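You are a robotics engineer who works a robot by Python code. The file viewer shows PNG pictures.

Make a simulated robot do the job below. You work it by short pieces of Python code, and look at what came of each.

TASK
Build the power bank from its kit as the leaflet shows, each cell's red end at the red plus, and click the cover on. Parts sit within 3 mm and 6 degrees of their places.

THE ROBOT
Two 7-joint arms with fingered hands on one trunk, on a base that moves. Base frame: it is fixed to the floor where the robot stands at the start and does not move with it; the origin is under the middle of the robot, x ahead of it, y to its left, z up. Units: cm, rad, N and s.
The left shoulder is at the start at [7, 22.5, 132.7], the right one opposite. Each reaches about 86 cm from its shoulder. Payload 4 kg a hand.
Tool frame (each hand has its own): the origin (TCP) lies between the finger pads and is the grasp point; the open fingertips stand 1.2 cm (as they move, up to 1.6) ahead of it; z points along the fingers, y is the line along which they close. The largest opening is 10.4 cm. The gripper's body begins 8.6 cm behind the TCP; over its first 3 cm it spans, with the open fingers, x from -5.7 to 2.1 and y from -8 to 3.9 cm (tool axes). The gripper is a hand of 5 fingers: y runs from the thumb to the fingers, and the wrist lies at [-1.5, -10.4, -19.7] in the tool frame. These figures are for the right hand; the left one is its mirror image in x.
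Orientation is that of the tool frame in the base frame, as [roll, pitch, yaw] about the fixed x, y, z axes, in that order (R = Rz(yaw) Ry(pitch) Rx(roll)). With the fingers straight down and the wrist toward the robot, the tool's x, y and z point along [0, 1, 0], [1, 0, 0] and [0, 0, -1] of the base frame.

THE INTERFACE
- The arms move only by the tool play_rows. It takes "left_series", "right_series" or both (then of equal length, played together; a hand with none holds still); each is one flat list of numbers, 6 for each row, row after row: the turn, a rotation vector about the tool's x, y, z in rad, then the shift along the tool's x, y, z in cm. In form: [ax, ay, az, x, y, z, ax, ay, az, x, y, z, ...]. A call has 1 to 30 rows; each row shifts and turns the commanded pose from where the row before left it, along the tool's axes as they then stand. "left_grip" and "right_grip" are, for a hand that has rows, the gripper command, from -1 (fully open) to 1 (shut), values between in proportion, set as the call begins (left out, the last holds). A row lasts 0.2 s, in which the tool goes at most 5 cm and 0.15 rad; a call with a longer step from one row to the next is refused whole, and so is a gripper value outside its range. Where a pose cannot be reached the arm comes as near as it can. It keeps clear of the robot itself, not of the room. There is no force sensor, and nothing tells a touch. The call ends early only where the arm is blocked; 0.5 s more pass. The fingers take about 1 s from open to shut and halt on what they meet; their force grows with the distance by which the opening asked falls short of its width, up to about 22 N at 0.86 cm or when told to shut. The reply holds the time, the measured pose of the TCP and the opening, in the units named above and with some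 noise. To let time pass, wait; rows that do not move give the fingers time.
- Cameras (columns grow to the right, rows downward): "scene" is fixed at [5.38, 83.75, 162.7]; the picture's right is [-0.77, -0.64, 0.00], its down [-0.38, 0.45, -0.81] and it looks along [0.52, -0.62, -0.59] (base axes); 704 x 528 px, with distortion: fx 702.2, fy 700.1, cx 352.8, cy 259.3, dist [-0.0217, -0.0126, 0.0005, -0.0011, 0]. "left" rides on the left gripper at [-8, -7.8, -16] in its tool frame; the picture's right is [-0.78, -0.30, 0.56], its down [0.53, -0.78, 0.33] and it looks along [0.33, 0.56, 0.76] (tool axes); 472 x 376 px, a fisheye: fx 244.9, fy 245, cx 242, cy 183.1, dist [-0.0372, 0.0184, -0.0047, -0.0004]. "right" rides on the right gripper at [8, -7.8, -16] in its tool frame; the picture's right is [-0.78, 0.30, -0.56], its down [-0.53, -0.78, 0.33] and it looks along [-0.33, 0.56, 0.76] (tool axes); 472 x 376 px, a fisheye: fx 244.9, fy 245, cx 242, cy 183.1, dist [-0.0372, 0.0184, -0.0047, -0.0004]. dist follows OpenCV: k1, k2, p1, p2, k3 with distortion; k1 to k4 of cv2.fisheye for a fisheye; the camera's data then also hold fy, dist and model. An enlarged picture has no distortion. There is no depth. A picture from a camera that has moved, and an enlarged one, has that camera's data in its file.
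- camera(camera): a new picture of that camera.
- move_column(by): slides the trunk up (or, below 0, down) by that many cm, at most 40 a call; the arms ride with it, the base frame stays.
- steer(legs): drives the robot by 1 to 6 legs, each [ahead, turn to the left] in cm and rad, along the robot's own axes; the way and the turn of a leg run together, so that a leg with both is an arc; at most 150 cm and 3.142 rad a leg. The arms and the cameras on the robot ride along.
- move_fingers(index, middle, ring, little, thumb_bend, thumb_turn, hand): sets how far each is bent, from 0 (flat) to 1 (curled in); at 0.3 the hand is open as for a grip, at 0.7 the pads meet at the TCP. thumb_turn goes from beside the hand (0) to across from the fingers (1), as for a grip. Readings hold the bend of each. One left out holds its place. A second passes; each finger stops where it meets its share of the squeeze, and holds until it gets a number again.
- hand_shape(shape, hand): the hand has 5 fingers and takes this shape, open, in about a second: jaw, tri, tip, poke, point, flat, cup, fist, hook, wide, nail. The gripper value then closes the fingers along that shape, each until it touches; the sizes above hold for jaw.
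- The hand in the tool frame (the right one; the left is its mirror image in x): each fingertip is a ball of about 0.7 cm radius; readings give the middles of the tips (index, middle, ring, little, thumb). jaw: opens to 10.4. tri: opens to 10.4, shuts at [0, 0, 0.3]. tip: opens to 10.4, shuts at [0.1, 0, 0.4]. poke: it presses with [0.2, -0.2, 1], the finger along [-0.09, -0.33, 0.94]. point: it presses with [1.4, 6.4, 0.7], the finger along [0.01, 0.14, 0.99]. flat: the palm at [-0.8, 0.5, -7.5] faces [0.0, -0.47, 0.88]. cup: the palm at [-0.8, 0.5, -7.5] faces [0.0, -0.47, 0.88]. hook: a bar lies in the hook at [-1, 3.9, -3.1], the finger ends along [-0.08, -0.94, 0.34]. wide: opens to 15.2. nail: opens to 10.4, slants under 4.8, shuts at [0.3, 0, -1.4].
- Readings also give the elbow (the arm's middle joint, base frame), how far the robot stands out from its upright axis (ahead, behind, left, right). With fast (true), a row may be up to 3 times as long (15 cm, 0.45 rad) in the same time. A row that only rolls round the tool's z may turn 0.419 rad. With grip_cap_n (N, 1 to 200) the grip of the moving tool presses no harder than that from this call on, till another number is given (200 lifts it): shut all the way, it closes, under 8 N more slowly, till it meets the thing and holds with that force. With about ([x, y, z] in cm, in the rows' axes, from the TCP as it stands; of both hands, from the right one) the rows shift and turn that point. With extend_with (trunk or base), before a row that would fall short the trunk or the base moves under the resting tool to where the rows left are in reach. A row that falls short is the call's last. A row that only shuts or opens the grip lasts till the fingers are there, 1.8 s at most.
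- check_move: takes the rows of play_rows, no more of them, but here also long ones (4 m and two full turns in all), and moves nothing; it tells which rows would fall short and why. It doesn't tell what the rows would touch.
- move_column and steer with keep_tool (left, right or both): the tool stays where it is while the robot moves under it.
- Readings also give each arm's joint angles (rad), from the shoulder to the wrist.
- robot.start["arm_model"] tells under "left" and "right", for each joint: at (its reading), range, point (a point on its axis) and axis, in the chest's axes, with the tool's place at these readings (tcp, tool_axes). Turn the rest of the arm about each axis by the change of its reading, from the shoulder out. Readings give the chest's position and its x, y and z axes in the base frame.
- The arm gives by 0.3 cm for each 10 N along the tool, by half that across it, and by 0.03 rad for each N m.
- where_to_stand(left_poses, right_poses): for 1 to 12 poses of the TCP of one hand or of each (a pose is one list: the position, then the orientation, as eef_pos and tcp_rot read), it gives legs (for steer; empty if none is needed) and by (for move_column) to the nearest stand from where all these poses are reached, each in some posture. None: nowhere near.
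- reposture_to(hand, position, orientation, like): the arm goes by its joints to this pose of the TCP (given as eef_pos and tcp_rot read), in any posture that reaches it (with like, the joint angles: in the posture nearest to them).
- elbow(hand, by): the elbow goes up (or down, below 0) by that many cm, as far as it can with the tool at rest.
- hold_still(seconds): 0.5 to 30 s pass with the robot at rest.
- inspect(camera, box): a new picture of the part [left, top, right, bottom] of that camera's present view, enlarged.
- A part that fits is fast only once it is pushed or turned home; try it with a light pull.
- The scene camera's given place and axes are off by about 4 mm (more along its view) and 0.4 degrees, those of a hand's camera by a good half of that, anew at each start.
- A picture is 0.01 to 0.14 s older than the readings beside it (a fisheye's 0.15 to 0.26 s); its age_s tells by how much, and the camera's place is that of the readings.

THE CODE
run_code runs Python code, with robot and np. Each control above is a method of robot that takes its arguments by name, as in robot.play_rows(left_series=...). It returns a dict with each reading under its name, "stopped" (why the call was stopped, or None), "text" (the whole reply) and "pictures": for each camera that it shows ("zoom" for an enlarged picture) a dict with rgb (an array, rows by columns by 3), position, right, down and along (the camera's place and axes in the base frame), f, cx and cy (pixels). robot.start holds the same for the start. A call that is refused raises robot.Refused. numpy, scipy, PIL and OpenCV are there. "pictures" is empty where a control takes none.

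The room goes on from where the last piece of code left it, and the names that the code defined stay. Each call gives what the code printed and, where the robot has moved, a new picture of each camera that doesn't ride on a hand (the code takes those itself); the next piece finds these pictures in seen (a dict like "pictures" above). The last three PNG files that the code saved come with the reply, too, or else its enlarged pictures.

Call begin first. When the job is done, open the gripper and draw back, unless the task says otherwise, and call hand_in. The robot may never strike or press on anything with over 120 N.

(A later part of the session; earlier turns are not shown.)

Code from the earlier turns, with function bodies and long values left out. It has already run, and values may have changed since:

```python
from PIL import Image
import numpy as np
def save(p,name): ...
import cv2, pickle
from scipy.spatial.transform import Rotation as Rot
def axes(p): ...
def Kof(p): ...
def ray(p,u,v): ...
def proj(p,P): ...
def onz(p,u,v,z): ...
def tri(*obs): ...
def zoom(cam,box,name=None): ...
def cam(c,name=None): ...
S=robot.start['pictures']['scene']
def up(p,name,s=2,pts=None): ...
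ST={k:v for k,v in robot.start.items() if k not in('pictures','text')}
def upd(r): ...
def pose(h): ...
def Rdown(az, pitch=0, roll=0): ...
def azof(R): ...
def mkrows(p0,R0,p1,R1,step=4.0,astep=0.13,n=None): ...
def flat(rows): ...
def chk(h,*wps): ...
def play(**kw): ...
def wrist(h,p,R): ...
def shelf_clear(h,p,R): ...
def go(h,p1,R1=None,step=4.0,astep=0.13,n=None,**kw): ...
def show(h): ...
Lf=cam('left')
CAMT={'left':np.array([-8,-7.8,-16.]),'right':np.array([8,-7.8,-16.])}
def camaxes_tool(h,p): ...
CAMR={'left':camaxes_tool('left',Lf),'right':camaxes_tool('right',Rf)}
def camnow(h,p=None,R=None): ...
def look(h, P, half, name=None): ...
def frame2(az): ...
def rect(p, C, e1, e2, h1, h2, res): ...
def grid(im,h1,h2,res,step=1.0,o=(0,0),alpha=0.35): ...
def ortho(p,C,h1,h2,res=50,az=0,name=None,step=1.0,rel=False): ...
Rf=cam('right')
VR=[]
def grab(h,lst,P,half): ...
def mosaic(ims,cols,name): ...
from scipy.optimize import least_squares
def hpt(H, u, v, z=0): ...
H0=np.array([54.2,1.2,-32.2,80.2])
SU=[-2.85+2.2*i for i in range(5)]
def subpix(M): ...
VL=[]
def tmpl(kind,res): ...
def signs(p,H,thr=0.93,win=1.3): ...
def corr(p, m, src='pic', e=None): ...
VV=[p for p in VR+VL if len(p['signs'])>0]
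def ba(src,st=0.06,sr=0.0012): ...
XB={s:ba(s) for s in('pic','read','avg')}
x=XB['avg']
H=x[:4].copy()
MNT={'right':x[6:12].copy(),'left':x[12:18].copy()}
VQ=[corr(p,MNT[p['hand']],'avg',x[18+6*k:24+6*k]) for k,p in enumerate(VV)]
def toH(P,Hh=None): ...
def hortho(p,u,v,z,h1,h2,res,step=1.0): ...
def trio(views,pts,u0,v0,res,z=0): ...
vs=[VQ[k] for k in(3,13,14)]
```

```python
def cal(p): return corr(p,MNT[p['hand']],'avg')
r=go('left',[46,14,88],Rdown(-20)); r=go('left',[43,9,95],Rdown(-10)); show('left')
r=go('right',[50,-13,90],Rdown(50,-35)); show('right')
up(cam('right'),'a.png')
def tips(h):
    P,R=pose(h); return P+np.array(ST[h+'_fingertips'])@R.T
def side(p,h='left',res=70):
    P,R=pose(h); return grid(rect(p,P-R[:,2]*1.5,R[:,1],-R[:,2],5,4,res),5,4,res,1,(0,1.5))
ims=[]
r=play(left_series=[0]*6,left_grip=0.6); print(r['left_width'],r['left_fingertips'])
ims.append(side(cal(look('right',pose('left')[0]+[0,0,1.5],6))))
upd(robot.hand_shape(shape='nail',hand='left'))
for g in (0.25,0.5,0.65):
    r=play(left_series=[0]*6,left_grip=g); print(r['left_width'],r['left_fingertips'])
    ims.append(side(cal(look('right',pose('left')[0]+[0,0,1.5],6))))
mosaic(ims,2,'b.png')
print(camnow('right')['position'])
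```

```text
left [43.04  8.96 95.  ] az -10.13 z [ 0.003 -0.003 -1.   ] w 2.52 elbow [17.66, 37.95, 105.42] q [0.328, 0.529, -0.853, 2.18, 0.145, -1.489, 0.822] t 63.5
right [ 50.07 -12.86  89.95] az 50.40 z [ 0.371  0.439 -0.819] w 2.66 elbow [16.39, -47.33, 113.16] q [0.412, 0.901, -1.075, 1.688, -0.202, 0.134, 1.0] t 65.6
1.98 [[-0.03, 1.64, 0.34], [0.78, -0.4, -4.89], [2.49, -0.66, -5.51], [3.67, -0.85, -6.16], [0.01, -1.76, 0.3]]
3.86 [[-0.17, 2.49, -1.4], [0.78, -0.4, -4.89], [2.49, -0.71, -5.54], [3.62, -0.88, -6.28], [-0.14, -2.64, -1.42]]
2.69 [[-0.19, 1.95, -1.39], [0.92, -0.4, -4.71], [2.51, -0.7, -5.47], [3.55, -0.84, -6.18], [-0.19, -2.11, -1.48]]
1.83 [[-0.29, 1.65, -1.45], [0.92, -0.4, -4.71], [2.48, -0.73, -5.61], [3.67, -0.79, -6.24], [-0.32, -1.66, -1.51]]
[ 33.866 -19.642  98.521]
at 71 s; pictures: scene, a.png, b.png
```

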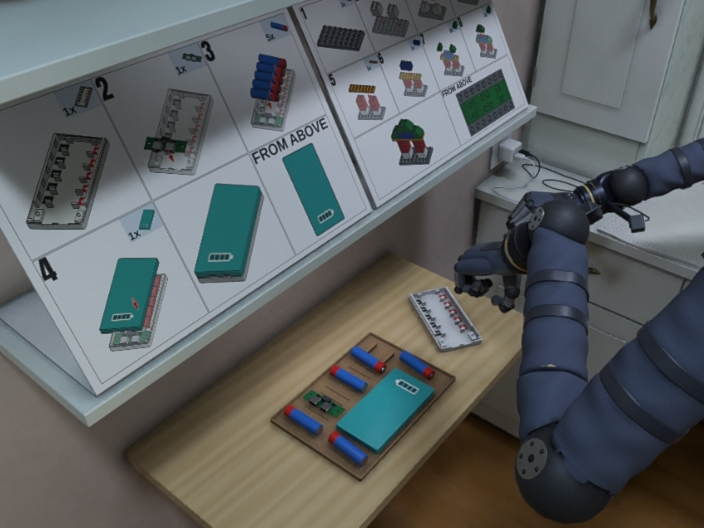

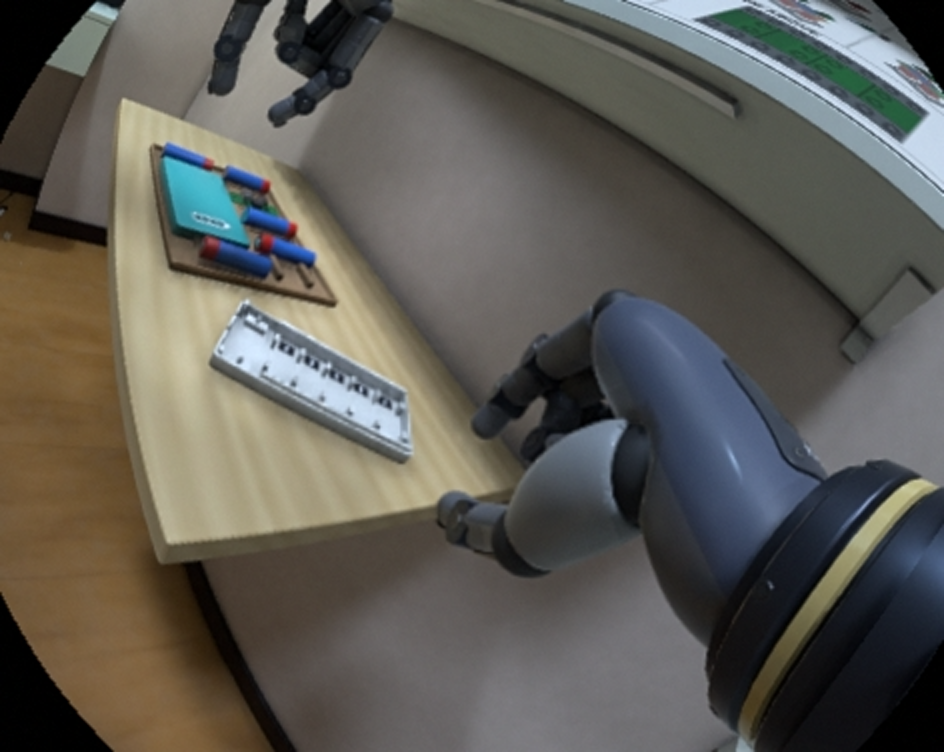

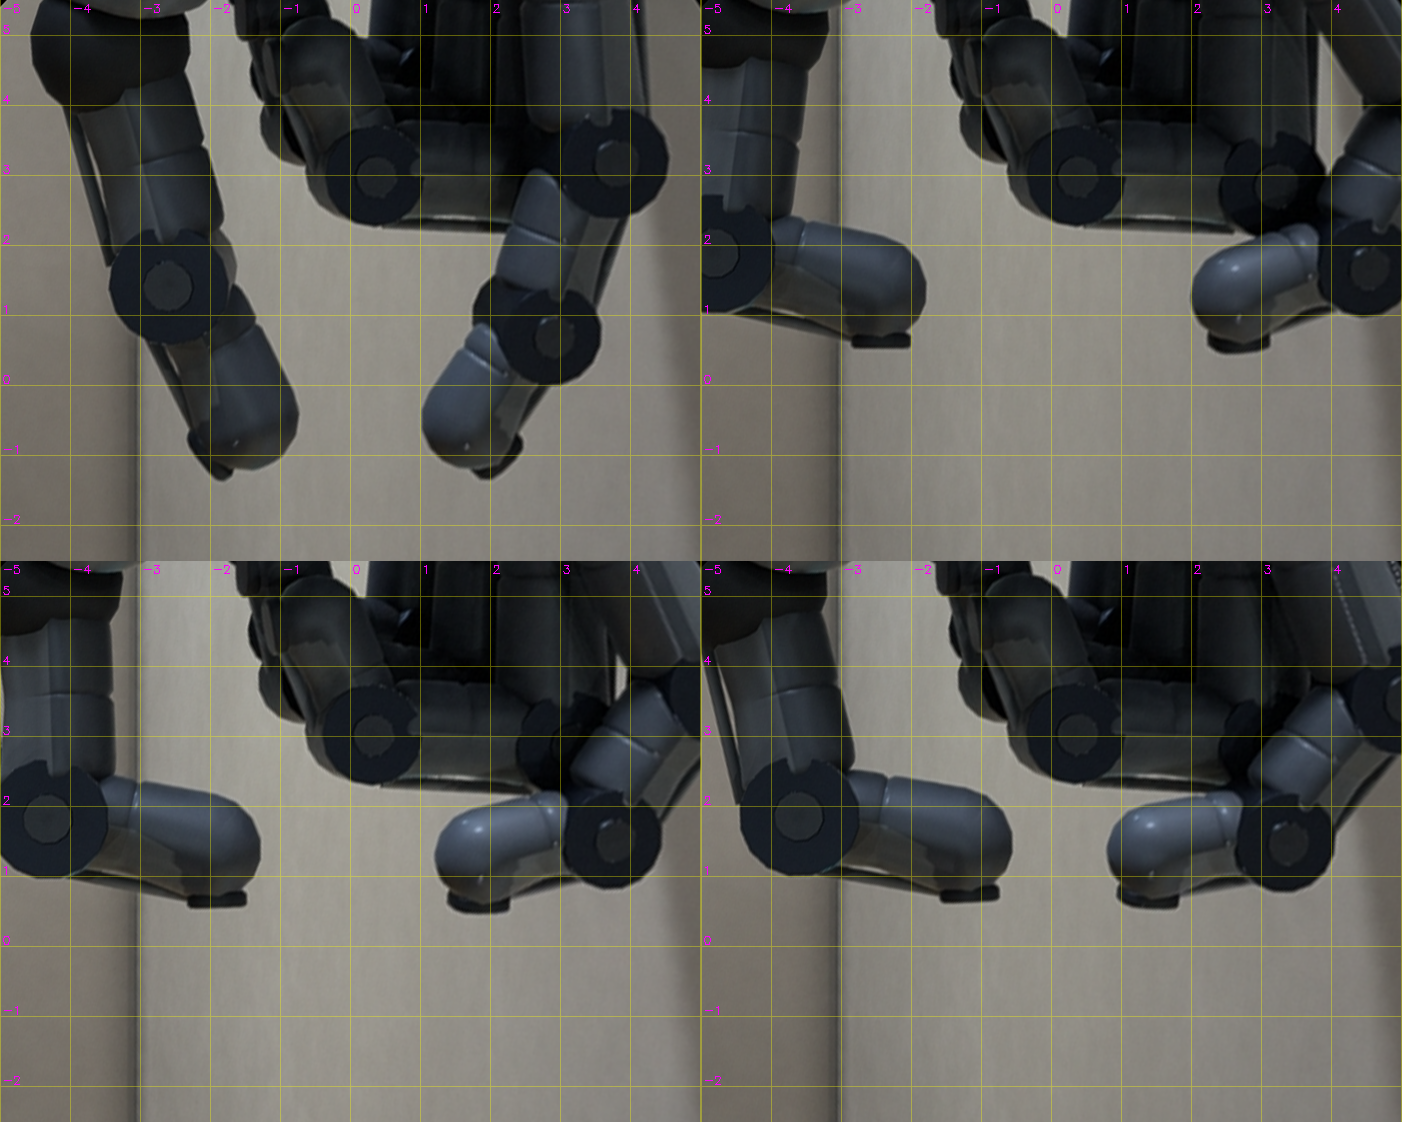

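```python
upd(robot.hand_shape(shape='tip',hand='left'))
r=play(left_series=[0]*6,left_grip=0.4)
Ra=cam('right')
r=upd(robot.move_column(by=-10,keep_tool='both')); print(r['stopped'],r['chest position']); show('left'); show('right')
r=go('left',[48,24,88],Rdown(-10,-25)); show('left')
La=cam('left'); up(La,'a.png'); up(Ra,'b.png')
```

```text
None [-0.05, -0.05, 122.88]
left [43.08  9.05 95.02] az -10.24 z [ 0.002 -0.002 -1.   ] w 3.29 elbow [23.04, 36.02, 97.34] q [0.506, 0.466, -0.763, 2.327, 0.312, -1.801, 0.799] t 76.4
right [ 50.04 -12.88  89.97] az 50.16 z [ 0.373  0.436 -0.819] w 2.66 elbow [18.53, -50.79, 110.61] q [0.717, 1.089, -1.293, 1.955, -0.045, -0.026, 1.072] t 76.4
left [47.69 24.12 87.86] az -10.04 z [ 0.413 -0.072 -0.908] w 3.3 elbow [7.11, 48.72, 103.11] q [-0.094, 0.948, -0.442, 2.206, -0.033, -0.738, 0.944] t 77.9
at 78 s; pictures: scene, a.png, b.png
```

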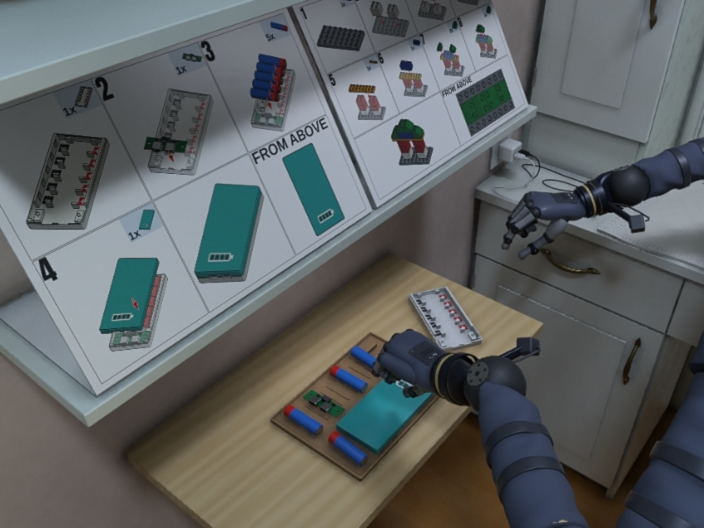

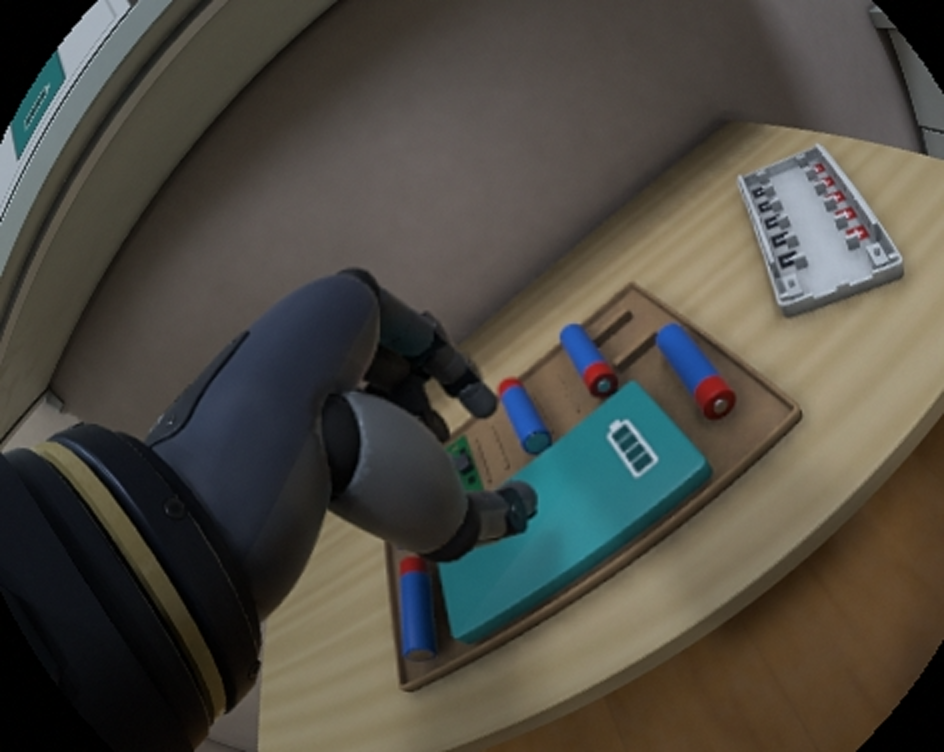

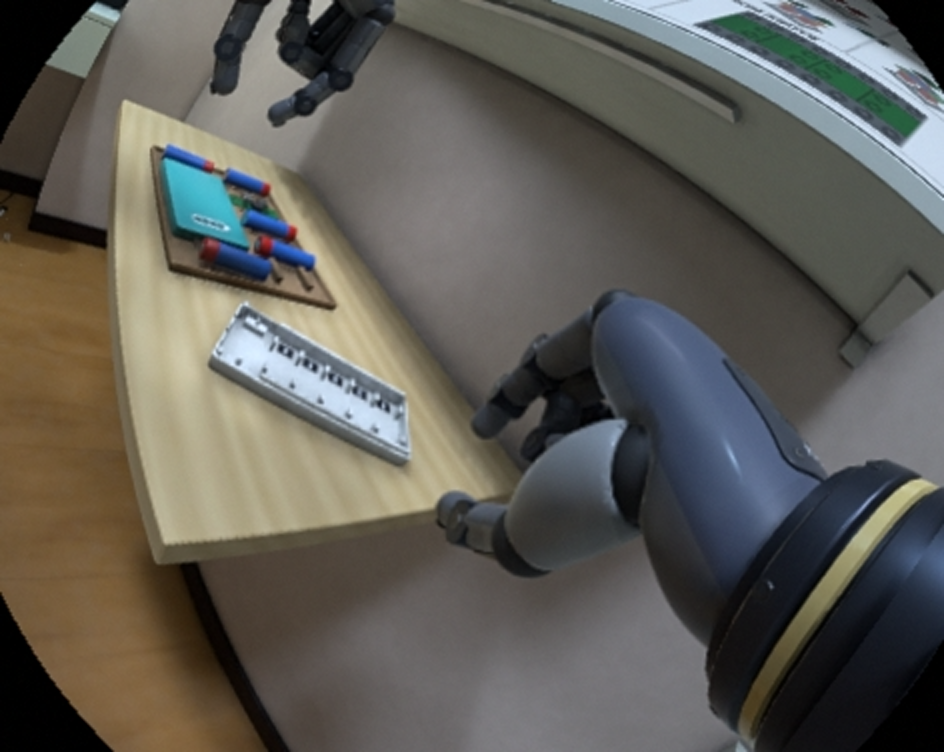

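```python
def xz(*obs):
    A=[];b=[]
    for p,u,v in obs:
        o,d=ray(p,u/2,v/2); n=np.array([-d[2],d[0]]);n/=np.linalg.norm(n);A.append(n);b.append(n@o[[0,2]])
    return np.linalg.lstsq(np.array(A),np.array(b),rcond=None)[0]
print('lower front edge',xz((S,178,851),(Ra,700,45)),xz((S,745,455),(Ra,900,205)),xz((S,178,851),(La,60,165)))
zl=112.5
for nm,(u,v) in dict(barend_lo=(737,122),barend_hi=(742,110),bar_back=(722,118),back=(560,105),br=(932,293),br2=(853,367)).items():
    print(nm,onz(Ra,u/2,v/2,zl),onz(Ra,u/2,v/2,zl-1.2))
print(Lf['position'],Rf['position'],La['position'])
up(zoom('right',[330,20,400,80]),'a.png',1); up(Lf,'b.png')
```

```text
lower front edge [ 52.483 111.012] [ 53.711 110.222] [ 52.839 110.622]
barend_lo [ 61.562  -6.018 112.5  ] [ 59.138  -7.196 111.3  ]
barend_hi [ 59.6    -6.702 112.5  ] [ 57.345  -7.821 111.3  ]
bar_back [ 62.291  -4.621 112.5  ] [ 59.804  -5.921 111.3  ]
back [ 82.851  25.774 112.5  ] [ 78.581  21.839 111.3  ]
br [ 63.24  -22.356 112.5  ] [ 60.67  -22.118 111.3  ]
br2 [ 95.743 -22.819 112.5  ] [ 90.355 -22.541 111.3  ]
[ 38.96  22.86 105.95] [ 38.98  -0.82 105.9 ] [32.69 18.55 99.14]
at 78 s; pictures: a.png, b.png
```

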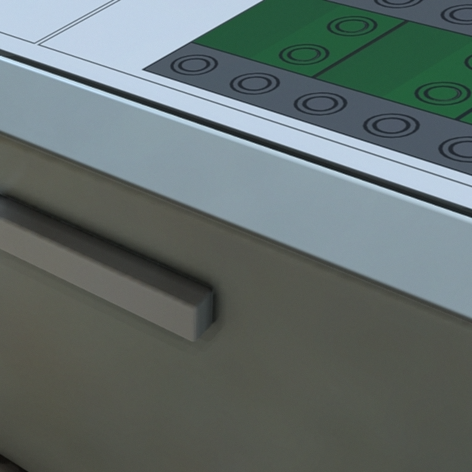

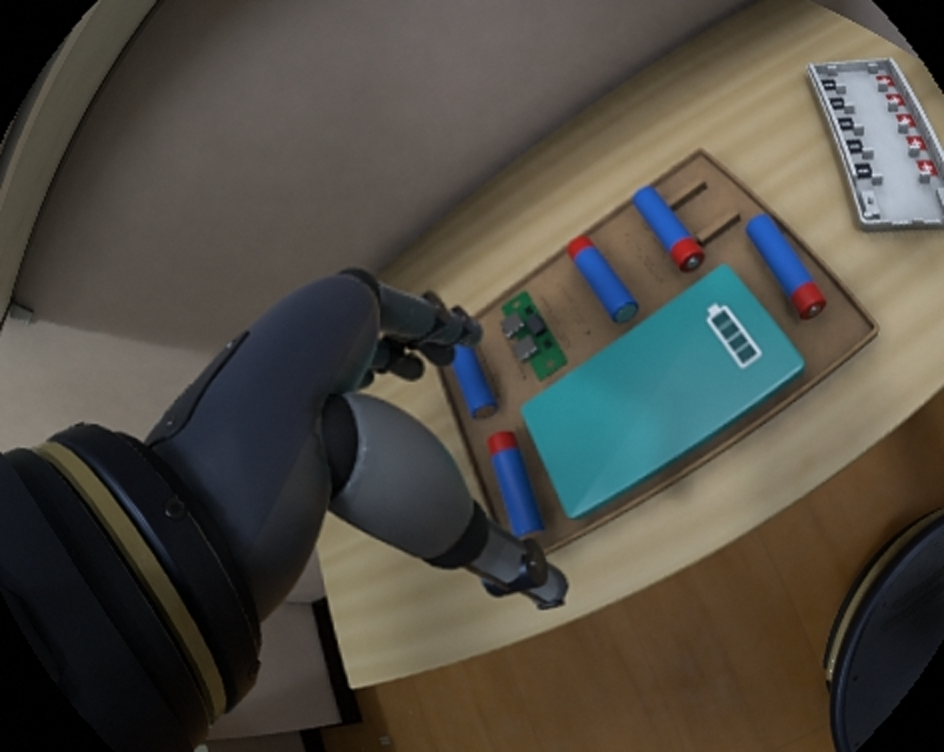

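```python
def shelf_clear(h,p,R):
    w=wrist(h,p,R); dx=max(0,52.0-w[0]); dz=max(0,109.7-w[2]); return np.hypot(dx,dz)-3.8
def fore_clear(h):
    p,R=pose(h); w=wrist(h,p,R); e=np.array(ST[h+'_elbow'])
    return min(np.hypot(max(0,52-q[0]),max(0,110.3-q[2]))-4.3 for q in [e+(w-e)*t for t in np.linspace(0,0.9,10)])
def show(h):
    p,R=pose(h); print(h,p,'az %.2f'%azof(R),'z',R[:,2],'w',ST[h+'_width'],'elbow',ST[h+'_elbow'],'q',ST[h+'_joint angles'],'clr %.1f %.1f'%(shelf_clear(h,p,R),fore_clear(h)),'t',ST['clock'])
BC=np.array([57.6,30.2,80.5]); VB=[]
poses=[([54,34,86],0,-20,0),([55,34,85],25,0,0),([56,34,85],-30,0,0),([58,34,84.5],-60,0,0),([60,30,84.5],-87,0,0),([60,31,84.5],-87,-15,0)]
for P,az,pi,ro in poses:
    r=go('left',P,Rdown(az,pi,ro))
    show('left'); grab('left',VB,BC,4.5)
    if r.get('stopped') or fore_clear('left')<1: break
mosaic([ortho(cal(p),BC,4.2,2.5,80,step=1) for p in VB],2,'a.png')
```

```text
left [54.14 33.8  85.96] az 0.30 z [ 0.341  0.002 -0.94 ] w 3.3 elbow [10.7, 49.83, 104.63] q [0.098, 1.007, -0.454, 1.934, 0.199, -0.721, 0.918] clr 13.0 15.0 t 79.0
left [55.05 34.13 85.07] az 24.99 z [-0.003 -0.004 -1.   ] w 3.3 elbow [17.76, 45.46, 101.27] q [0.382, 0.789, -0.503, 1.805, 0.349, -1.358, 0.976] clr 4.7 7.0 t 81.0
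left [55.87 34.08 84.9 ] az -29.90 z [ 0.007  0.004 -1.   ] w 3.3 elbow [17.58, 49.47, 106.5] q [0.499, 0.979, -0.618, 1.583, 1.194, -0.904, -0.234] clr 3.1 5.1 t 83.4
left [58.23 33.91 84.56] az -60.26 z [ 0.001 -0.004 -1.   ] w 3.3 elbow [23.34, 46.08, 106.1] q [0.698, 0.827, -0.646, 1.21, 1.545, -1.185, -1.045] clr 1.7 1.6 t 85.3
left [59.92 29.99 84.53] az -86.91 z [ 0.001  0.004 -1.   ] w 3.3 elbow [30.03, 40.5, 107.02] q [0.915, 0.616, -0.735, 0.88, 1.559, -1.468, -1.515] clr 1.6 0.9 t 87.1
at 88 s; pictures: scene, a.png
```

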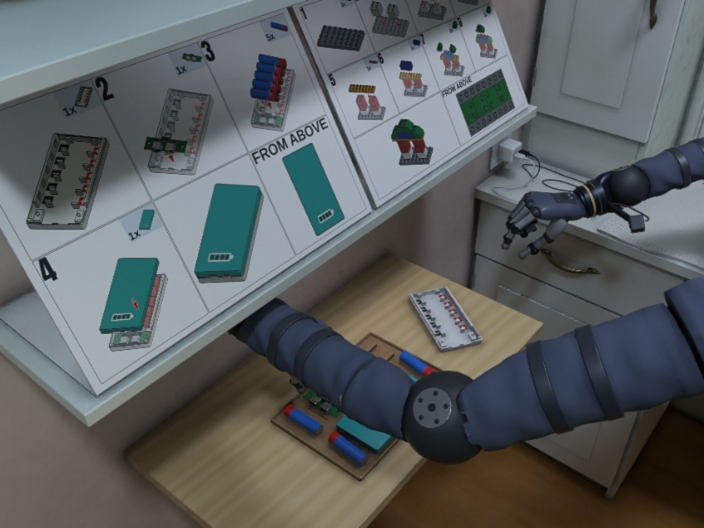

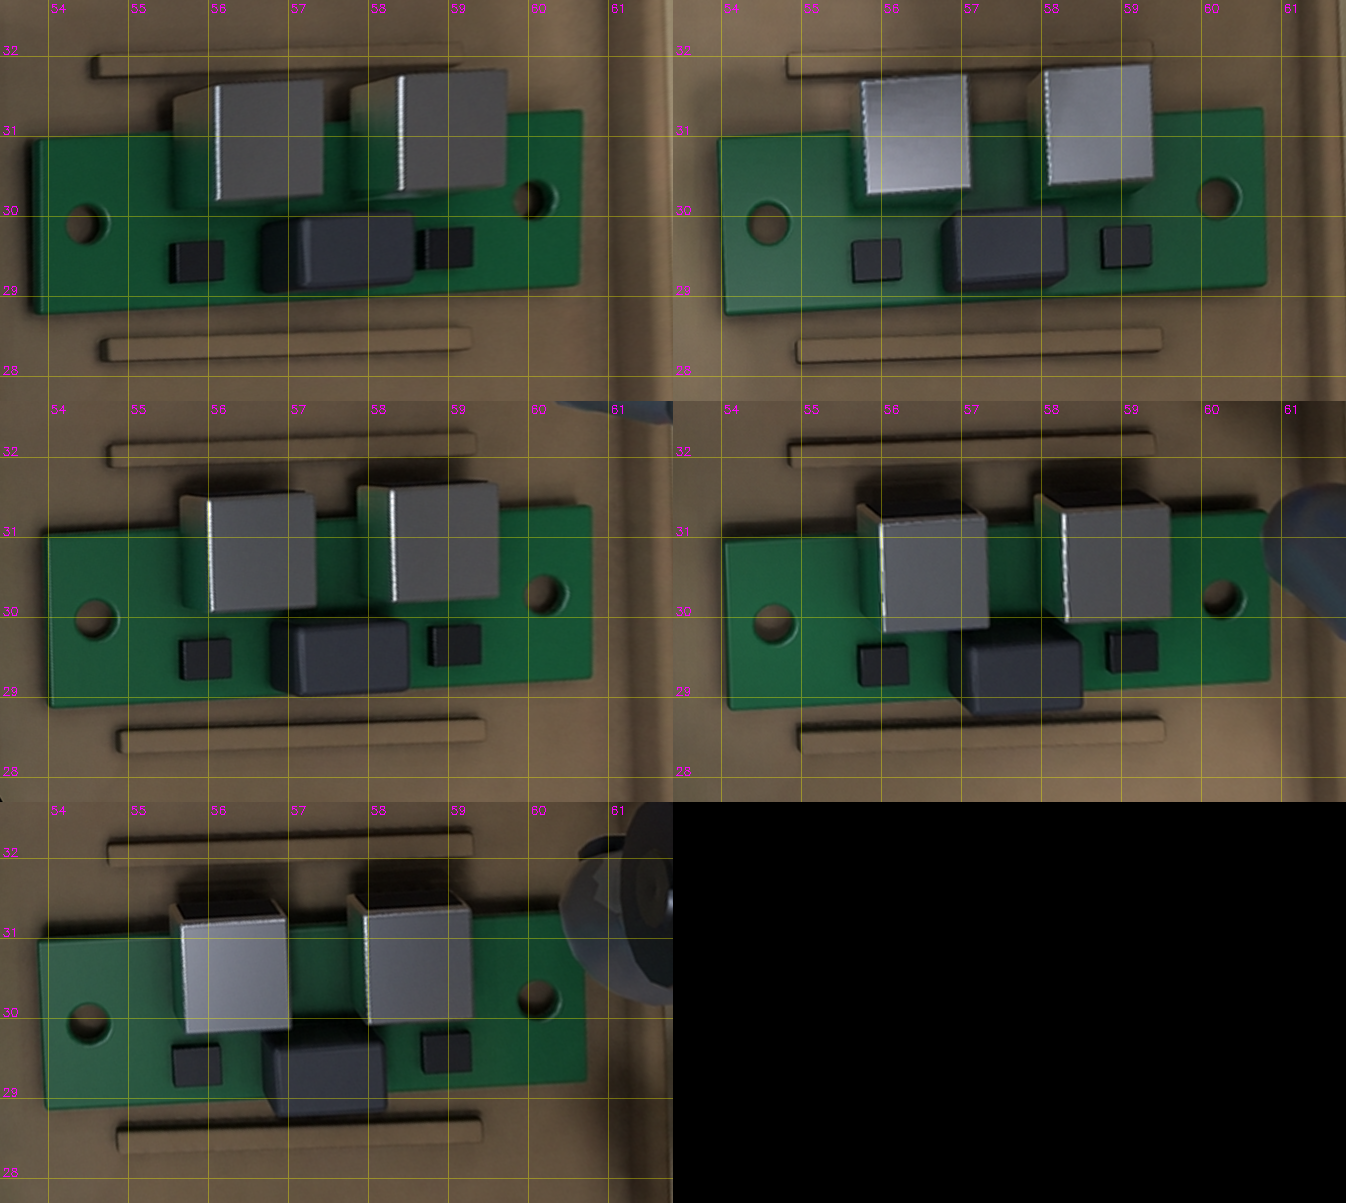

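```python
r=upd(robot.move_column(by=-7,keep_tool='both')); print(r['stopped'],r['chest position']); show('left'); show('right')
vs=[cal(p) for p in VB]
def trib(pts,off=None):
    obs=[]
    for j,(k,(a,b)) in enumerate(zip(vs,pts)):
        P=np.array([53.4+a/80,32.7-b/80,80.5]); obs.append((k,*proj(k,P)[0]))
    return tri(*obs)
for n,pts in dict(h1=[(88,224),(95,223),(97,219),(102,223),(89,221)],h2=[(536,201),(546,198),(546,194),(551,198),(539,197)],
  port=[(506,69),(477,65),(497,81),(496,103),(470,104)],port2=[(218,200),(195,194),(212,209),(212,231),(188,231)],ind=[(358,250),(337,241),(354,255),(353,281),(330,279)],rib=[(470,338),(489,338),(485,329),(491,329),(482,329)]).items():
    print(n,*trib(pts))
```

```text
None [0.12, -0.03, 115.82]
left [59.96 29.99 84.5 ] az -86.91 z [ 0.002  0.004 -1.   ] w 3.3 elbow [29.96, 42.07, 102.22] q [0.981, 0.679, -0.73, 1.016, 1.592, -1.552, -1.379] clr 1.7 2.0 t 89.2
right [ 50.05 -12.84  89.99] az 50.20 z [ 0.373  0.434 -0.82 ] w 2.66 elbow [19.95, -52.2, 109.43] q [1.108, 1.183, -1.567, 2.096, 0.07, -0.098, 1.148] clr 12.8 13.7 t 89.2
h1 [54.589 29.927 80.475] [0.06, 0.01, 0.05, 0.09, 0.07]
h2 [60.225 30.232 80.459] [0.06, 0.02, 0.05, 0.07, 0.07]
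port [59.078 31.627 81.185] [0.05, 0.02, 0.05, 0.08, 0.07]
port2 [55.678 30.073 81.125] [0.07, 0.01, 0.06, 0.09, 0.06]
ind [57.392 29.49  81.123] [0.09, 0.02, 0.08, 0.09, 0.06]
rib [59.571 28.522 80.304] [0.07, 0.02, 0.05, 0.08, 0.07]
at 89 s; pictures: scene
```

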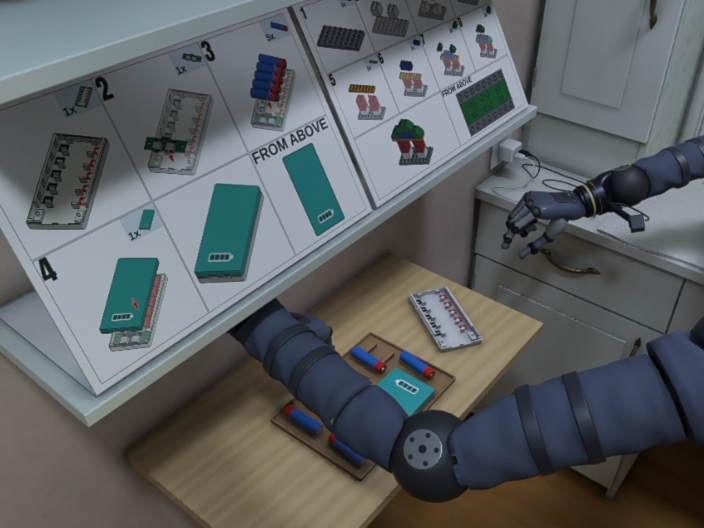

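```python
def rel(h,d,w=None,n=None,step=1.0,**kw):
    # relative move in base axes
    p,R=pose(h); R1=R if w is None else Rot.from_rotvec(w).as_matrix()@R
    return go(h,p+np.array(d,float),R1,step=step,n=n,**kw)
bn=np.array([-np.sin(np.radians(3.1)),np.cos(np.radians(3.1)),0]); B0=np.array([57.41,30.08,80.47])
Pg=B0+0.15*bn
r=go('left',[Pg[0],Pg[1],84],Rdown(-86.9)); show('left')
for d in ([0,0,-0.5],[0,0,0.5],[0.2,0,0],[-0.2,0,0],[0,0.2,0],[0,-0.2,0],[0,0,-1]):
    r=rel('left',d); p=cam('left'); P,R=pose('left'); print(d,P,ST['left_tcp_rot'],R.T@(p['position']-P))
print(ST['left_fingertips'])
pl=look('left',B0+[0,0,1],5.5); up(pl,'a.png')
pr=look('right',B0+[0,0,1],5); up(pr,'b.png')
```

```text
left [57.45 30.09 83.89] az -86.73 z [-0.006 -0.002 -1.   ] w 3.3 elbow [27.53, 44.0, 101.29] q [0.897, 0.749, -0.702, 1.157, 1.618, -1.534, -1.328] clr 2.3 2.7 t 90.0
[0, 0, -0.5] [57.32 30.17 83.49] [3.139, 0.007, 0.057] [ -8.065  -7.845 -15.894]
[0, 0, 0.5] [57.26 30.16 84.  ] [3.14, 0.005, 0.056] [ -8.049  -7.883 -15.913]
[0.2, 0, 0] [57.53 30.12 83.96] [3.14, 0.007, 0.056] [ -8.105  -7.844 -16.066]
[-0.2, 0, 0] [57.16 30.19 84.05] [3.139, 0.005, 0.057] [ -8.014  -7.834 -15.85 ]
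[0, 0.2, 0] [57.27 30.44 84.03] [3.14, 0.007, 0.056] [ -8.088  -7.773 -15.956]
[0, -0.2, 0] [57.38 30.14 83.97] [3.14, 0.007, 0.056] [ -8.116  -7.995 -16.076]
[0, 0, -1] [57.31 30.27 82.99] [3.14, 0.007, 0.056] [ -8.163  -7.707 -16.126]
[[0.01, 2.28, 0.4], [0.87, -0.43, -4.69], [2.54, -0.74, -5.47], [3.57, -0.75, -6.21], [-0.03, -2.39, 0.24]]
at 94 s; pictures: scene, a.png, b.png
```

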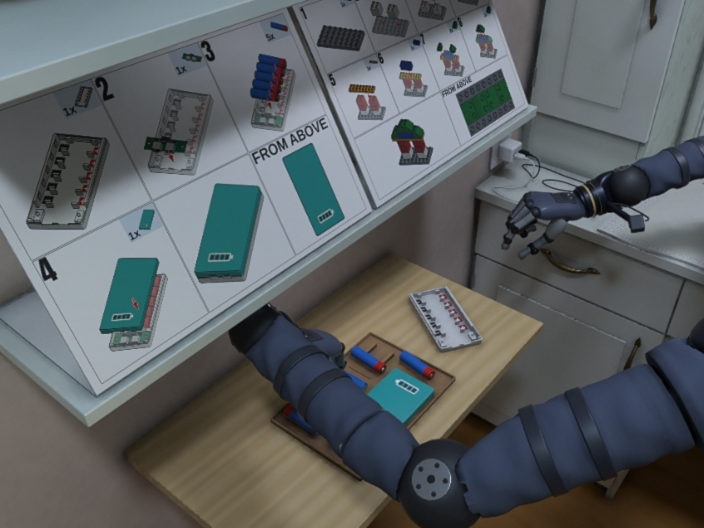

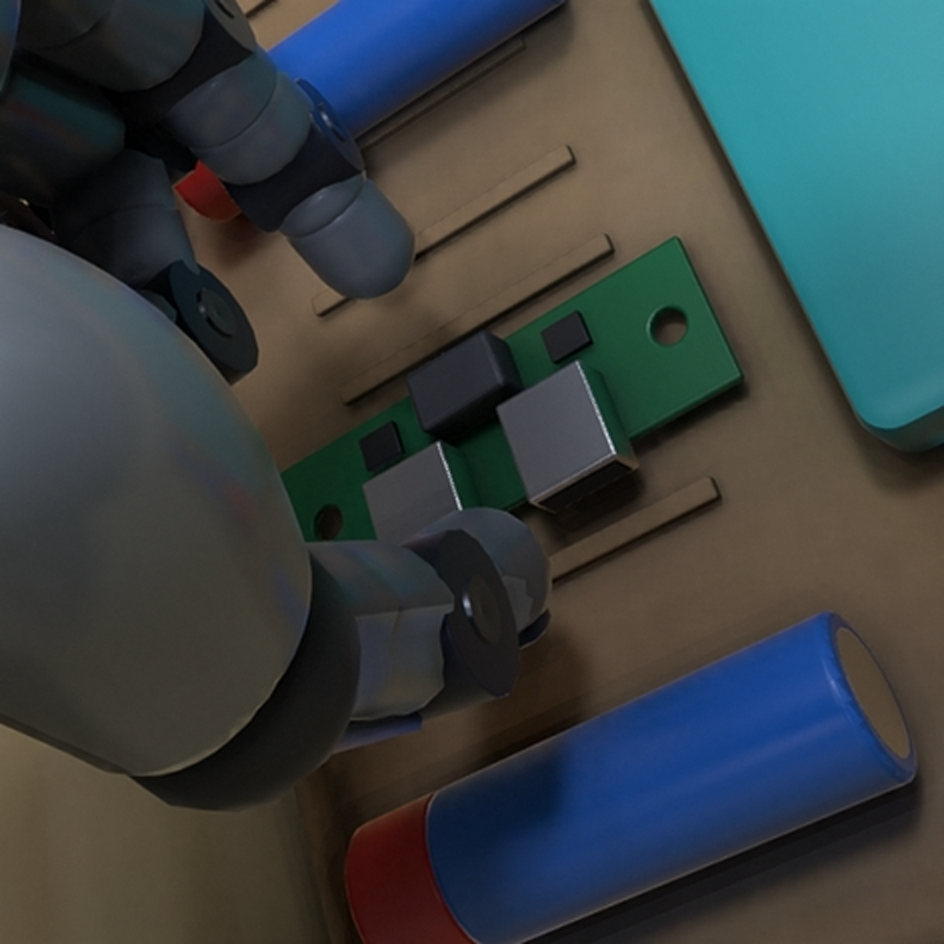

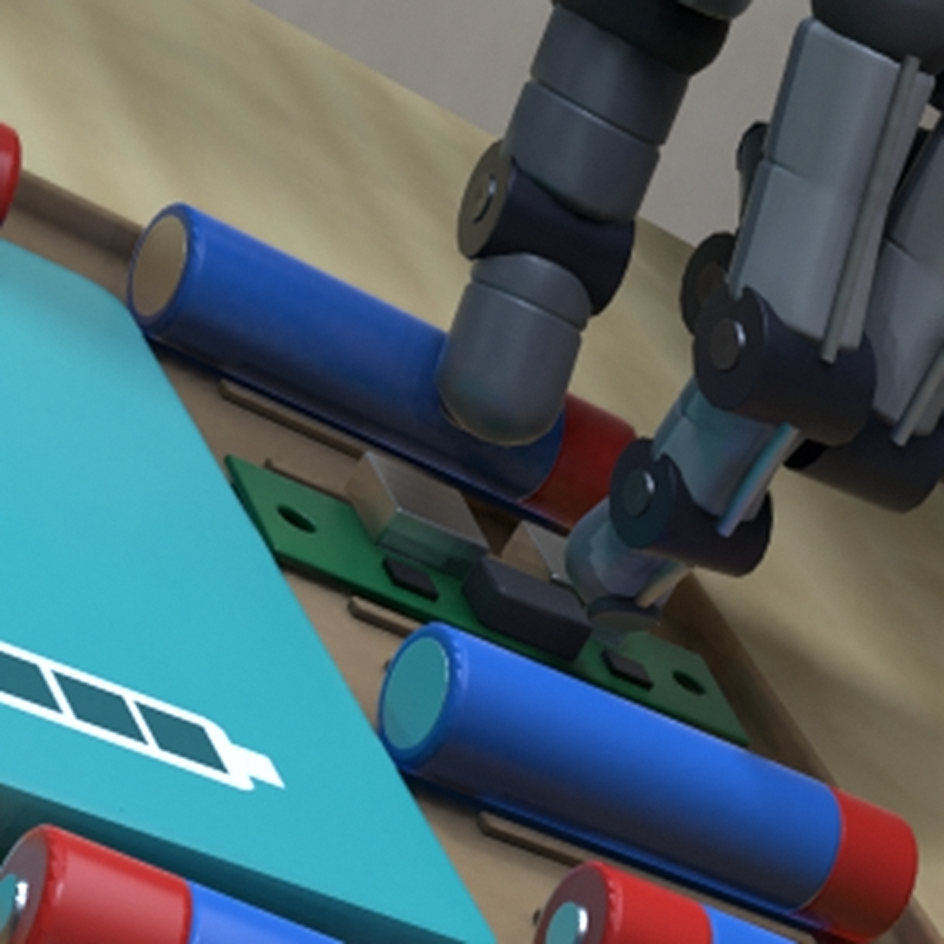

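```python
ql,qr=cal(pl),cal(pr)
def t2(a,b,s=2): return tri((ql,(a[0]+.5)/s-.5,(a[1]+.5)/s-.5),(qr,(b[0]+.5)/s-.5,(b[1]+.5)/s-.5))
print('h1',t2((667,326),(296,517))); print('h2',t2((328,521),(689,682)))
print('port corner',t2((617,453),(366,452)))
print('rib end',t2((609,244),(352,604)))
def circ(p,im,P,r,s=2,col=(255,255,0)):
    o=p['position'];d=(P-o)/np.linalg.norm(P-o);a=np.cross(d,[0,0,1.]);a/=np.linalg.norm(a);b=np.cross(d,a)
    t=np.linspace(0,2*np.pi,40)[:,None]; uv=proj(p,P+r*(np.cos(t)*a+np.sin(t)*b))
    cv2.polylines(im,[np.int32(((uv+.5)*s-.5)*16)],True,col,1,cv2.LINE_AA,4)
def big(p,s=2): return cv2.resize(np.asarray(p['rgb']).astype(np.uint8),None,fx=s,fy=s,interpolation=cv2.INTER_CUBIC)
T=tips('left'); print(T)
for q,n in((ql,'a.png'),(qr,'b.png')):
    im=big(q); circ(q,im,T[0],0.7); circ(q,im,T[4],0.75); Image.fromarray(im).save(n)
```

```text
h1 (array([54.607, 29.995, 80.595]), [0.04, 0.04])
h2 (array([60.19 , 30.26 , 80.602]), [0.07, 0.07])
port corner (array([55.585, 31.461, 81.311]), [0.06, 0.06])
rib end (array([55.006, 28.466, 80.363]), [0.05, 0.05])
[[57.445 27.993 82.594]
 [58.187 30.757 87.673]
 [59.842 31.162 88.441]
 [60.875 31.231 89.174]
 [57.145 32.654 82.746]]
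at 94 s; pictures: a.png, b.png
```

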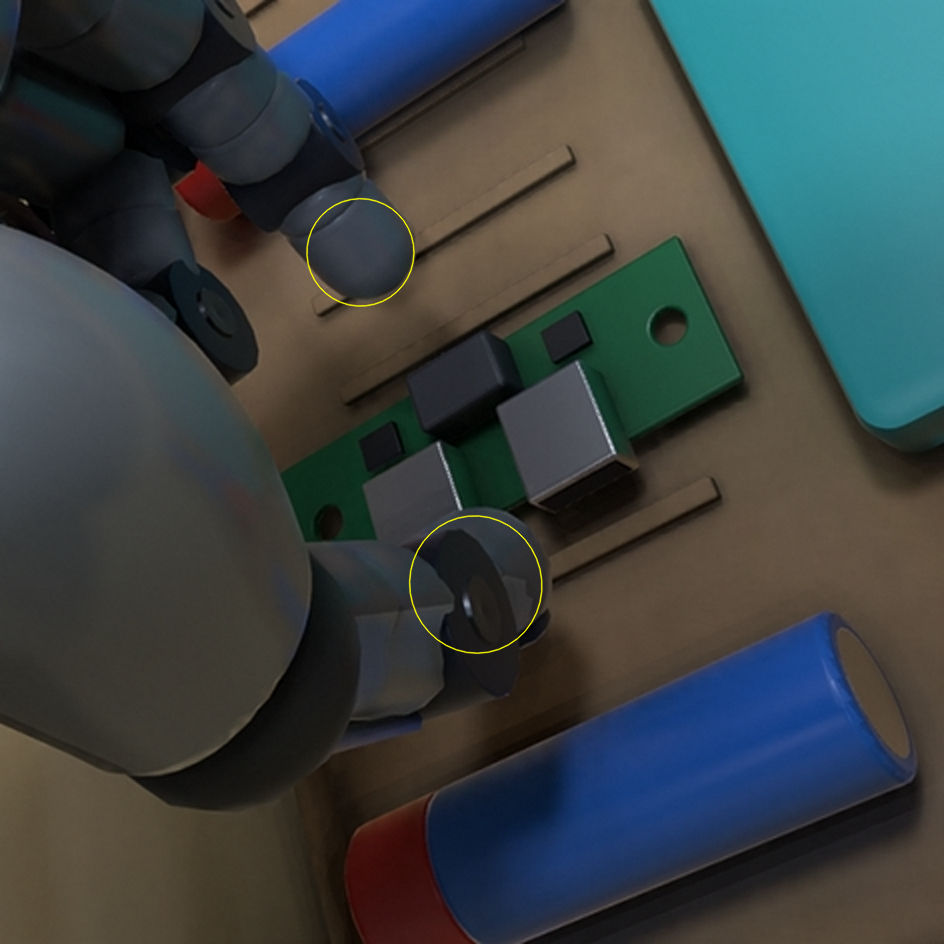

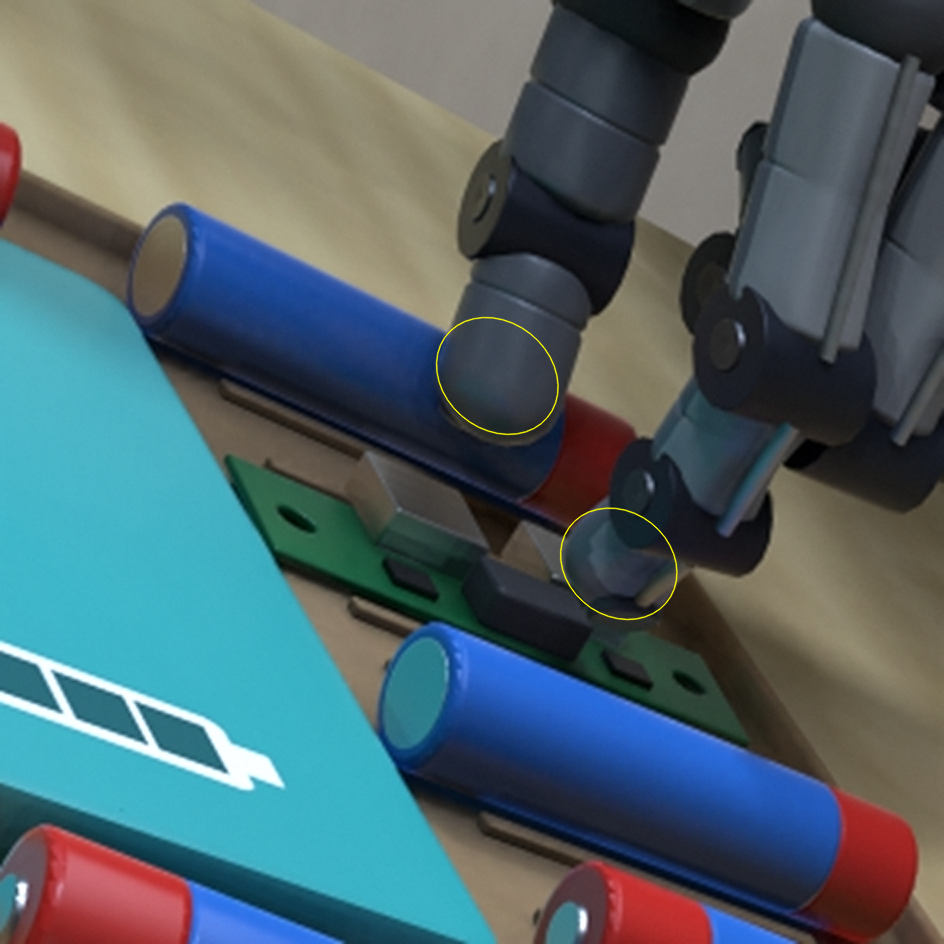

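```python
EST={}
def est_reset(h,var=0.06**2):
    p,R=pose(h); EST[h]=dict(p=p,R=R,v=var,vr=0.001**2)
est_reset('left');est_reset('right')
EST['left']['p']=np.array([57.32,30.19,83.0]);EST['left']['v']=0.03**2
def mv(h,p1,R1=None,step=3.0,astep=0.12,n=None,free=True,pad=0,**kw):
    # move from the filtered pose; free=False: contact expected, the estimate then follows the command only
    E=EST[h];p,R=E['p'],E['R']
    if R1 is None: R1=R
    p1=np.array(p1,float); w=Rot.from_matrix(R.T@R1).as_rotvec()
    cl=min(shelf_clear(h,p+(p1-p)*t,R@Rot.from_rotvec(w*t).as_matrix()) for t in np.linspace(0,1,11))
    assert cl>0.5,('shelf',cl)
    rows=mkrows(p,R,p1,R1,step,astep,n)+[[0]*6]*pad
    for i in range(0,len(rows),30):
        r=play(**{h+'_series':flat(rows[i:i+30])},**kw)
        if r.get('stopped'): est_reset(h); return r
    E['p'],E['R']=p1,R1
    E['v']+=(0.008*np.linalg.norm(p1-p))**2+(0.15*np.linalg.norm(w))**2+0.008**2
    E['vr']+=(0.0002*np.linalg.norm(p1-p))**2+(0.01*np.linalg.norm(w))**2+0.0003**2
    pm,Rm=pose(h); E['res']=pm-p1
    if free:
        k=E['v']/(E['v']+0.06**2); E['p']=p1+k*(pm-p1); E['v']*=1-k
        k=E['vr']/(E['vr']+0.001**2); E['R']=R1@Rot.from_rotvec(k*Rot.from_matrix(R1.T@Rm).as_rotvec()).as_matrix(); E['vr']*=1-k
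    return r
def dm(h,d,**kw): return mv(h,EST[h]['p']+np.array(d,float),**kw)
def st(h='left'):
    f=np.array(ST[h+'_fingertips']); print('est',EST[h]['p'],'az %.2f'%azof(EST[h]['R']),'res',EST[h].get('res'),'rot',ST[h+'_tcp_rot'],'w',ST[h+'_width'],'idx',f[0],'th',f[4])
Rb=Rdown(-86.9)
for z in (82.3,81.9,81.7,81.55):
    mv('left',[57.39,30.23,z],Rb,step=0.5,free=z>81.8); st()
pl=look('left',B0+[0,0,1],4.5); up(pl,'a.png')
pr=look('right',B0+[0,0,1],5); up(pr,'b.png')
```

```text
est [57.377 30.252 82.296] az -86.78 res [-0.06  0.1  -0.02] rot [-3.139, 0.0, 0.058] w 3.3 idx [0.01 2.28 0.4 ] th [-0.03 -2.39  0.24]
est [57.402 30.23  81.896] az -87.08 res [ 0.06  0.   -0.02] rot [-3.137, 0.0, 0.046] w 3.3 idx [0.01 2.28 0.4 ] th [-0.03 -2.39  0.24]
est [57.39 30.23 81.7 ] az -86.90 res [0.05 0.08 0.07] rot [-3.137, 0.0, 0.046] w 3.3 idx [0.01 2.28 0.4 ] th [-0.03 -2.39  0.24]
est [57.39 30.23 81.55] az -86.90 res [0.07 0.   0.12] rot [3.138, -0.005, 0.054] w 3.3 idx [0.01 2.28 0.4 ] th [-0.03 -2.39  0.24]
at 96 s; pictures: scene, a.png, b.png
```

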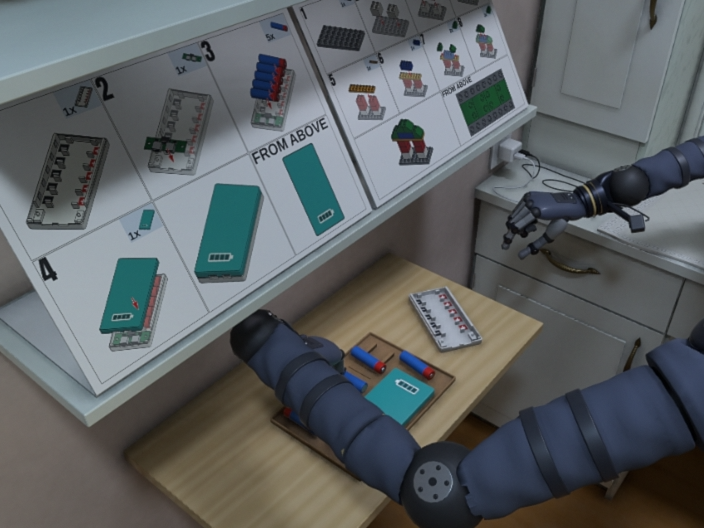

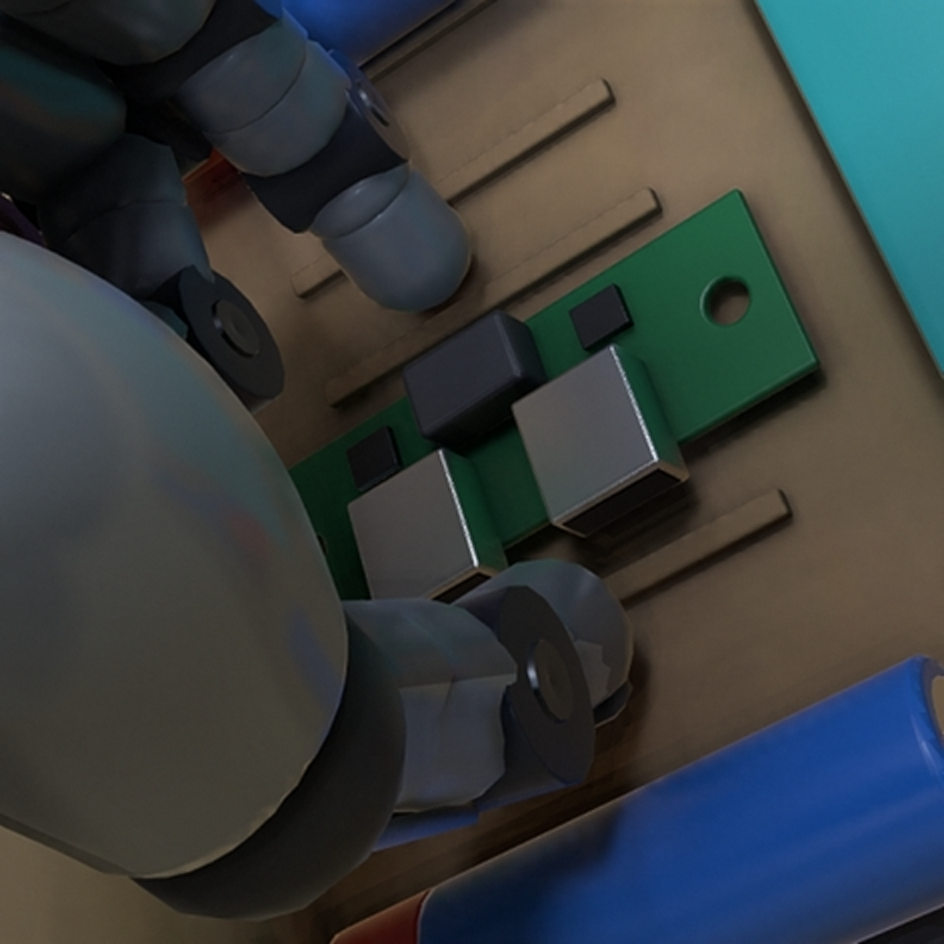

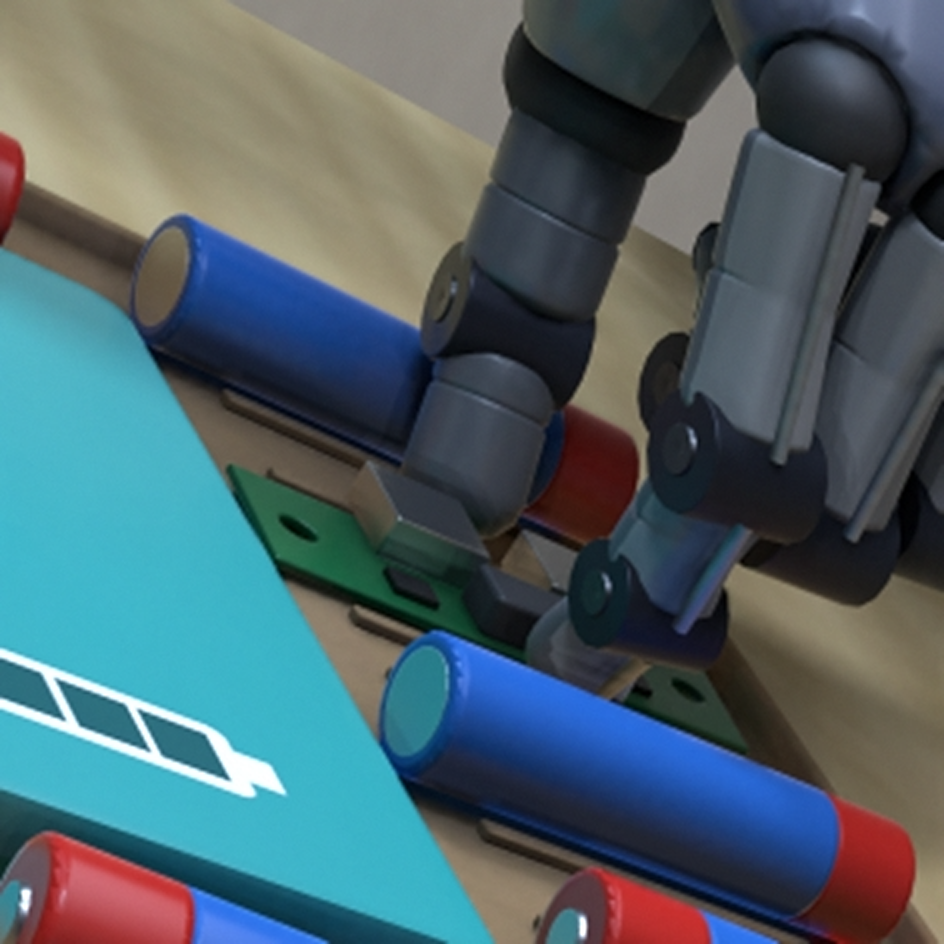

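```python
for z in (81.45,81.35):
    mv('left',[57.39,30.23,z],Rb,step=0.5,free=False); st()
    f=np.array(ST['left_fingertips'])
    if abs(f[0]-[0.01,2.28,0.4]).max()>0.05 or abs(f[4]-[-0.03,-2.39,0.24]).max()>0.05: break
```

```text
est [57.39 30.23 81.45] az -86.90 res [ 0.08 -0.02  0.21] rot [3.14, -0.003, 0.053] w 3.3 idx [0.01 2.28 0.4 ] th [-0.03 -2.39  0.24]
est [57.39 30.23 81.35] az -86.90 res [ 0.08 -0.02  0.3 ] rot [3.14, -0.003, 0.053] w 3.29 idx [0.01 2.28 0.4 ] th [-0.03 -2.39  0.24]
at 97 s; pictures: scene
```

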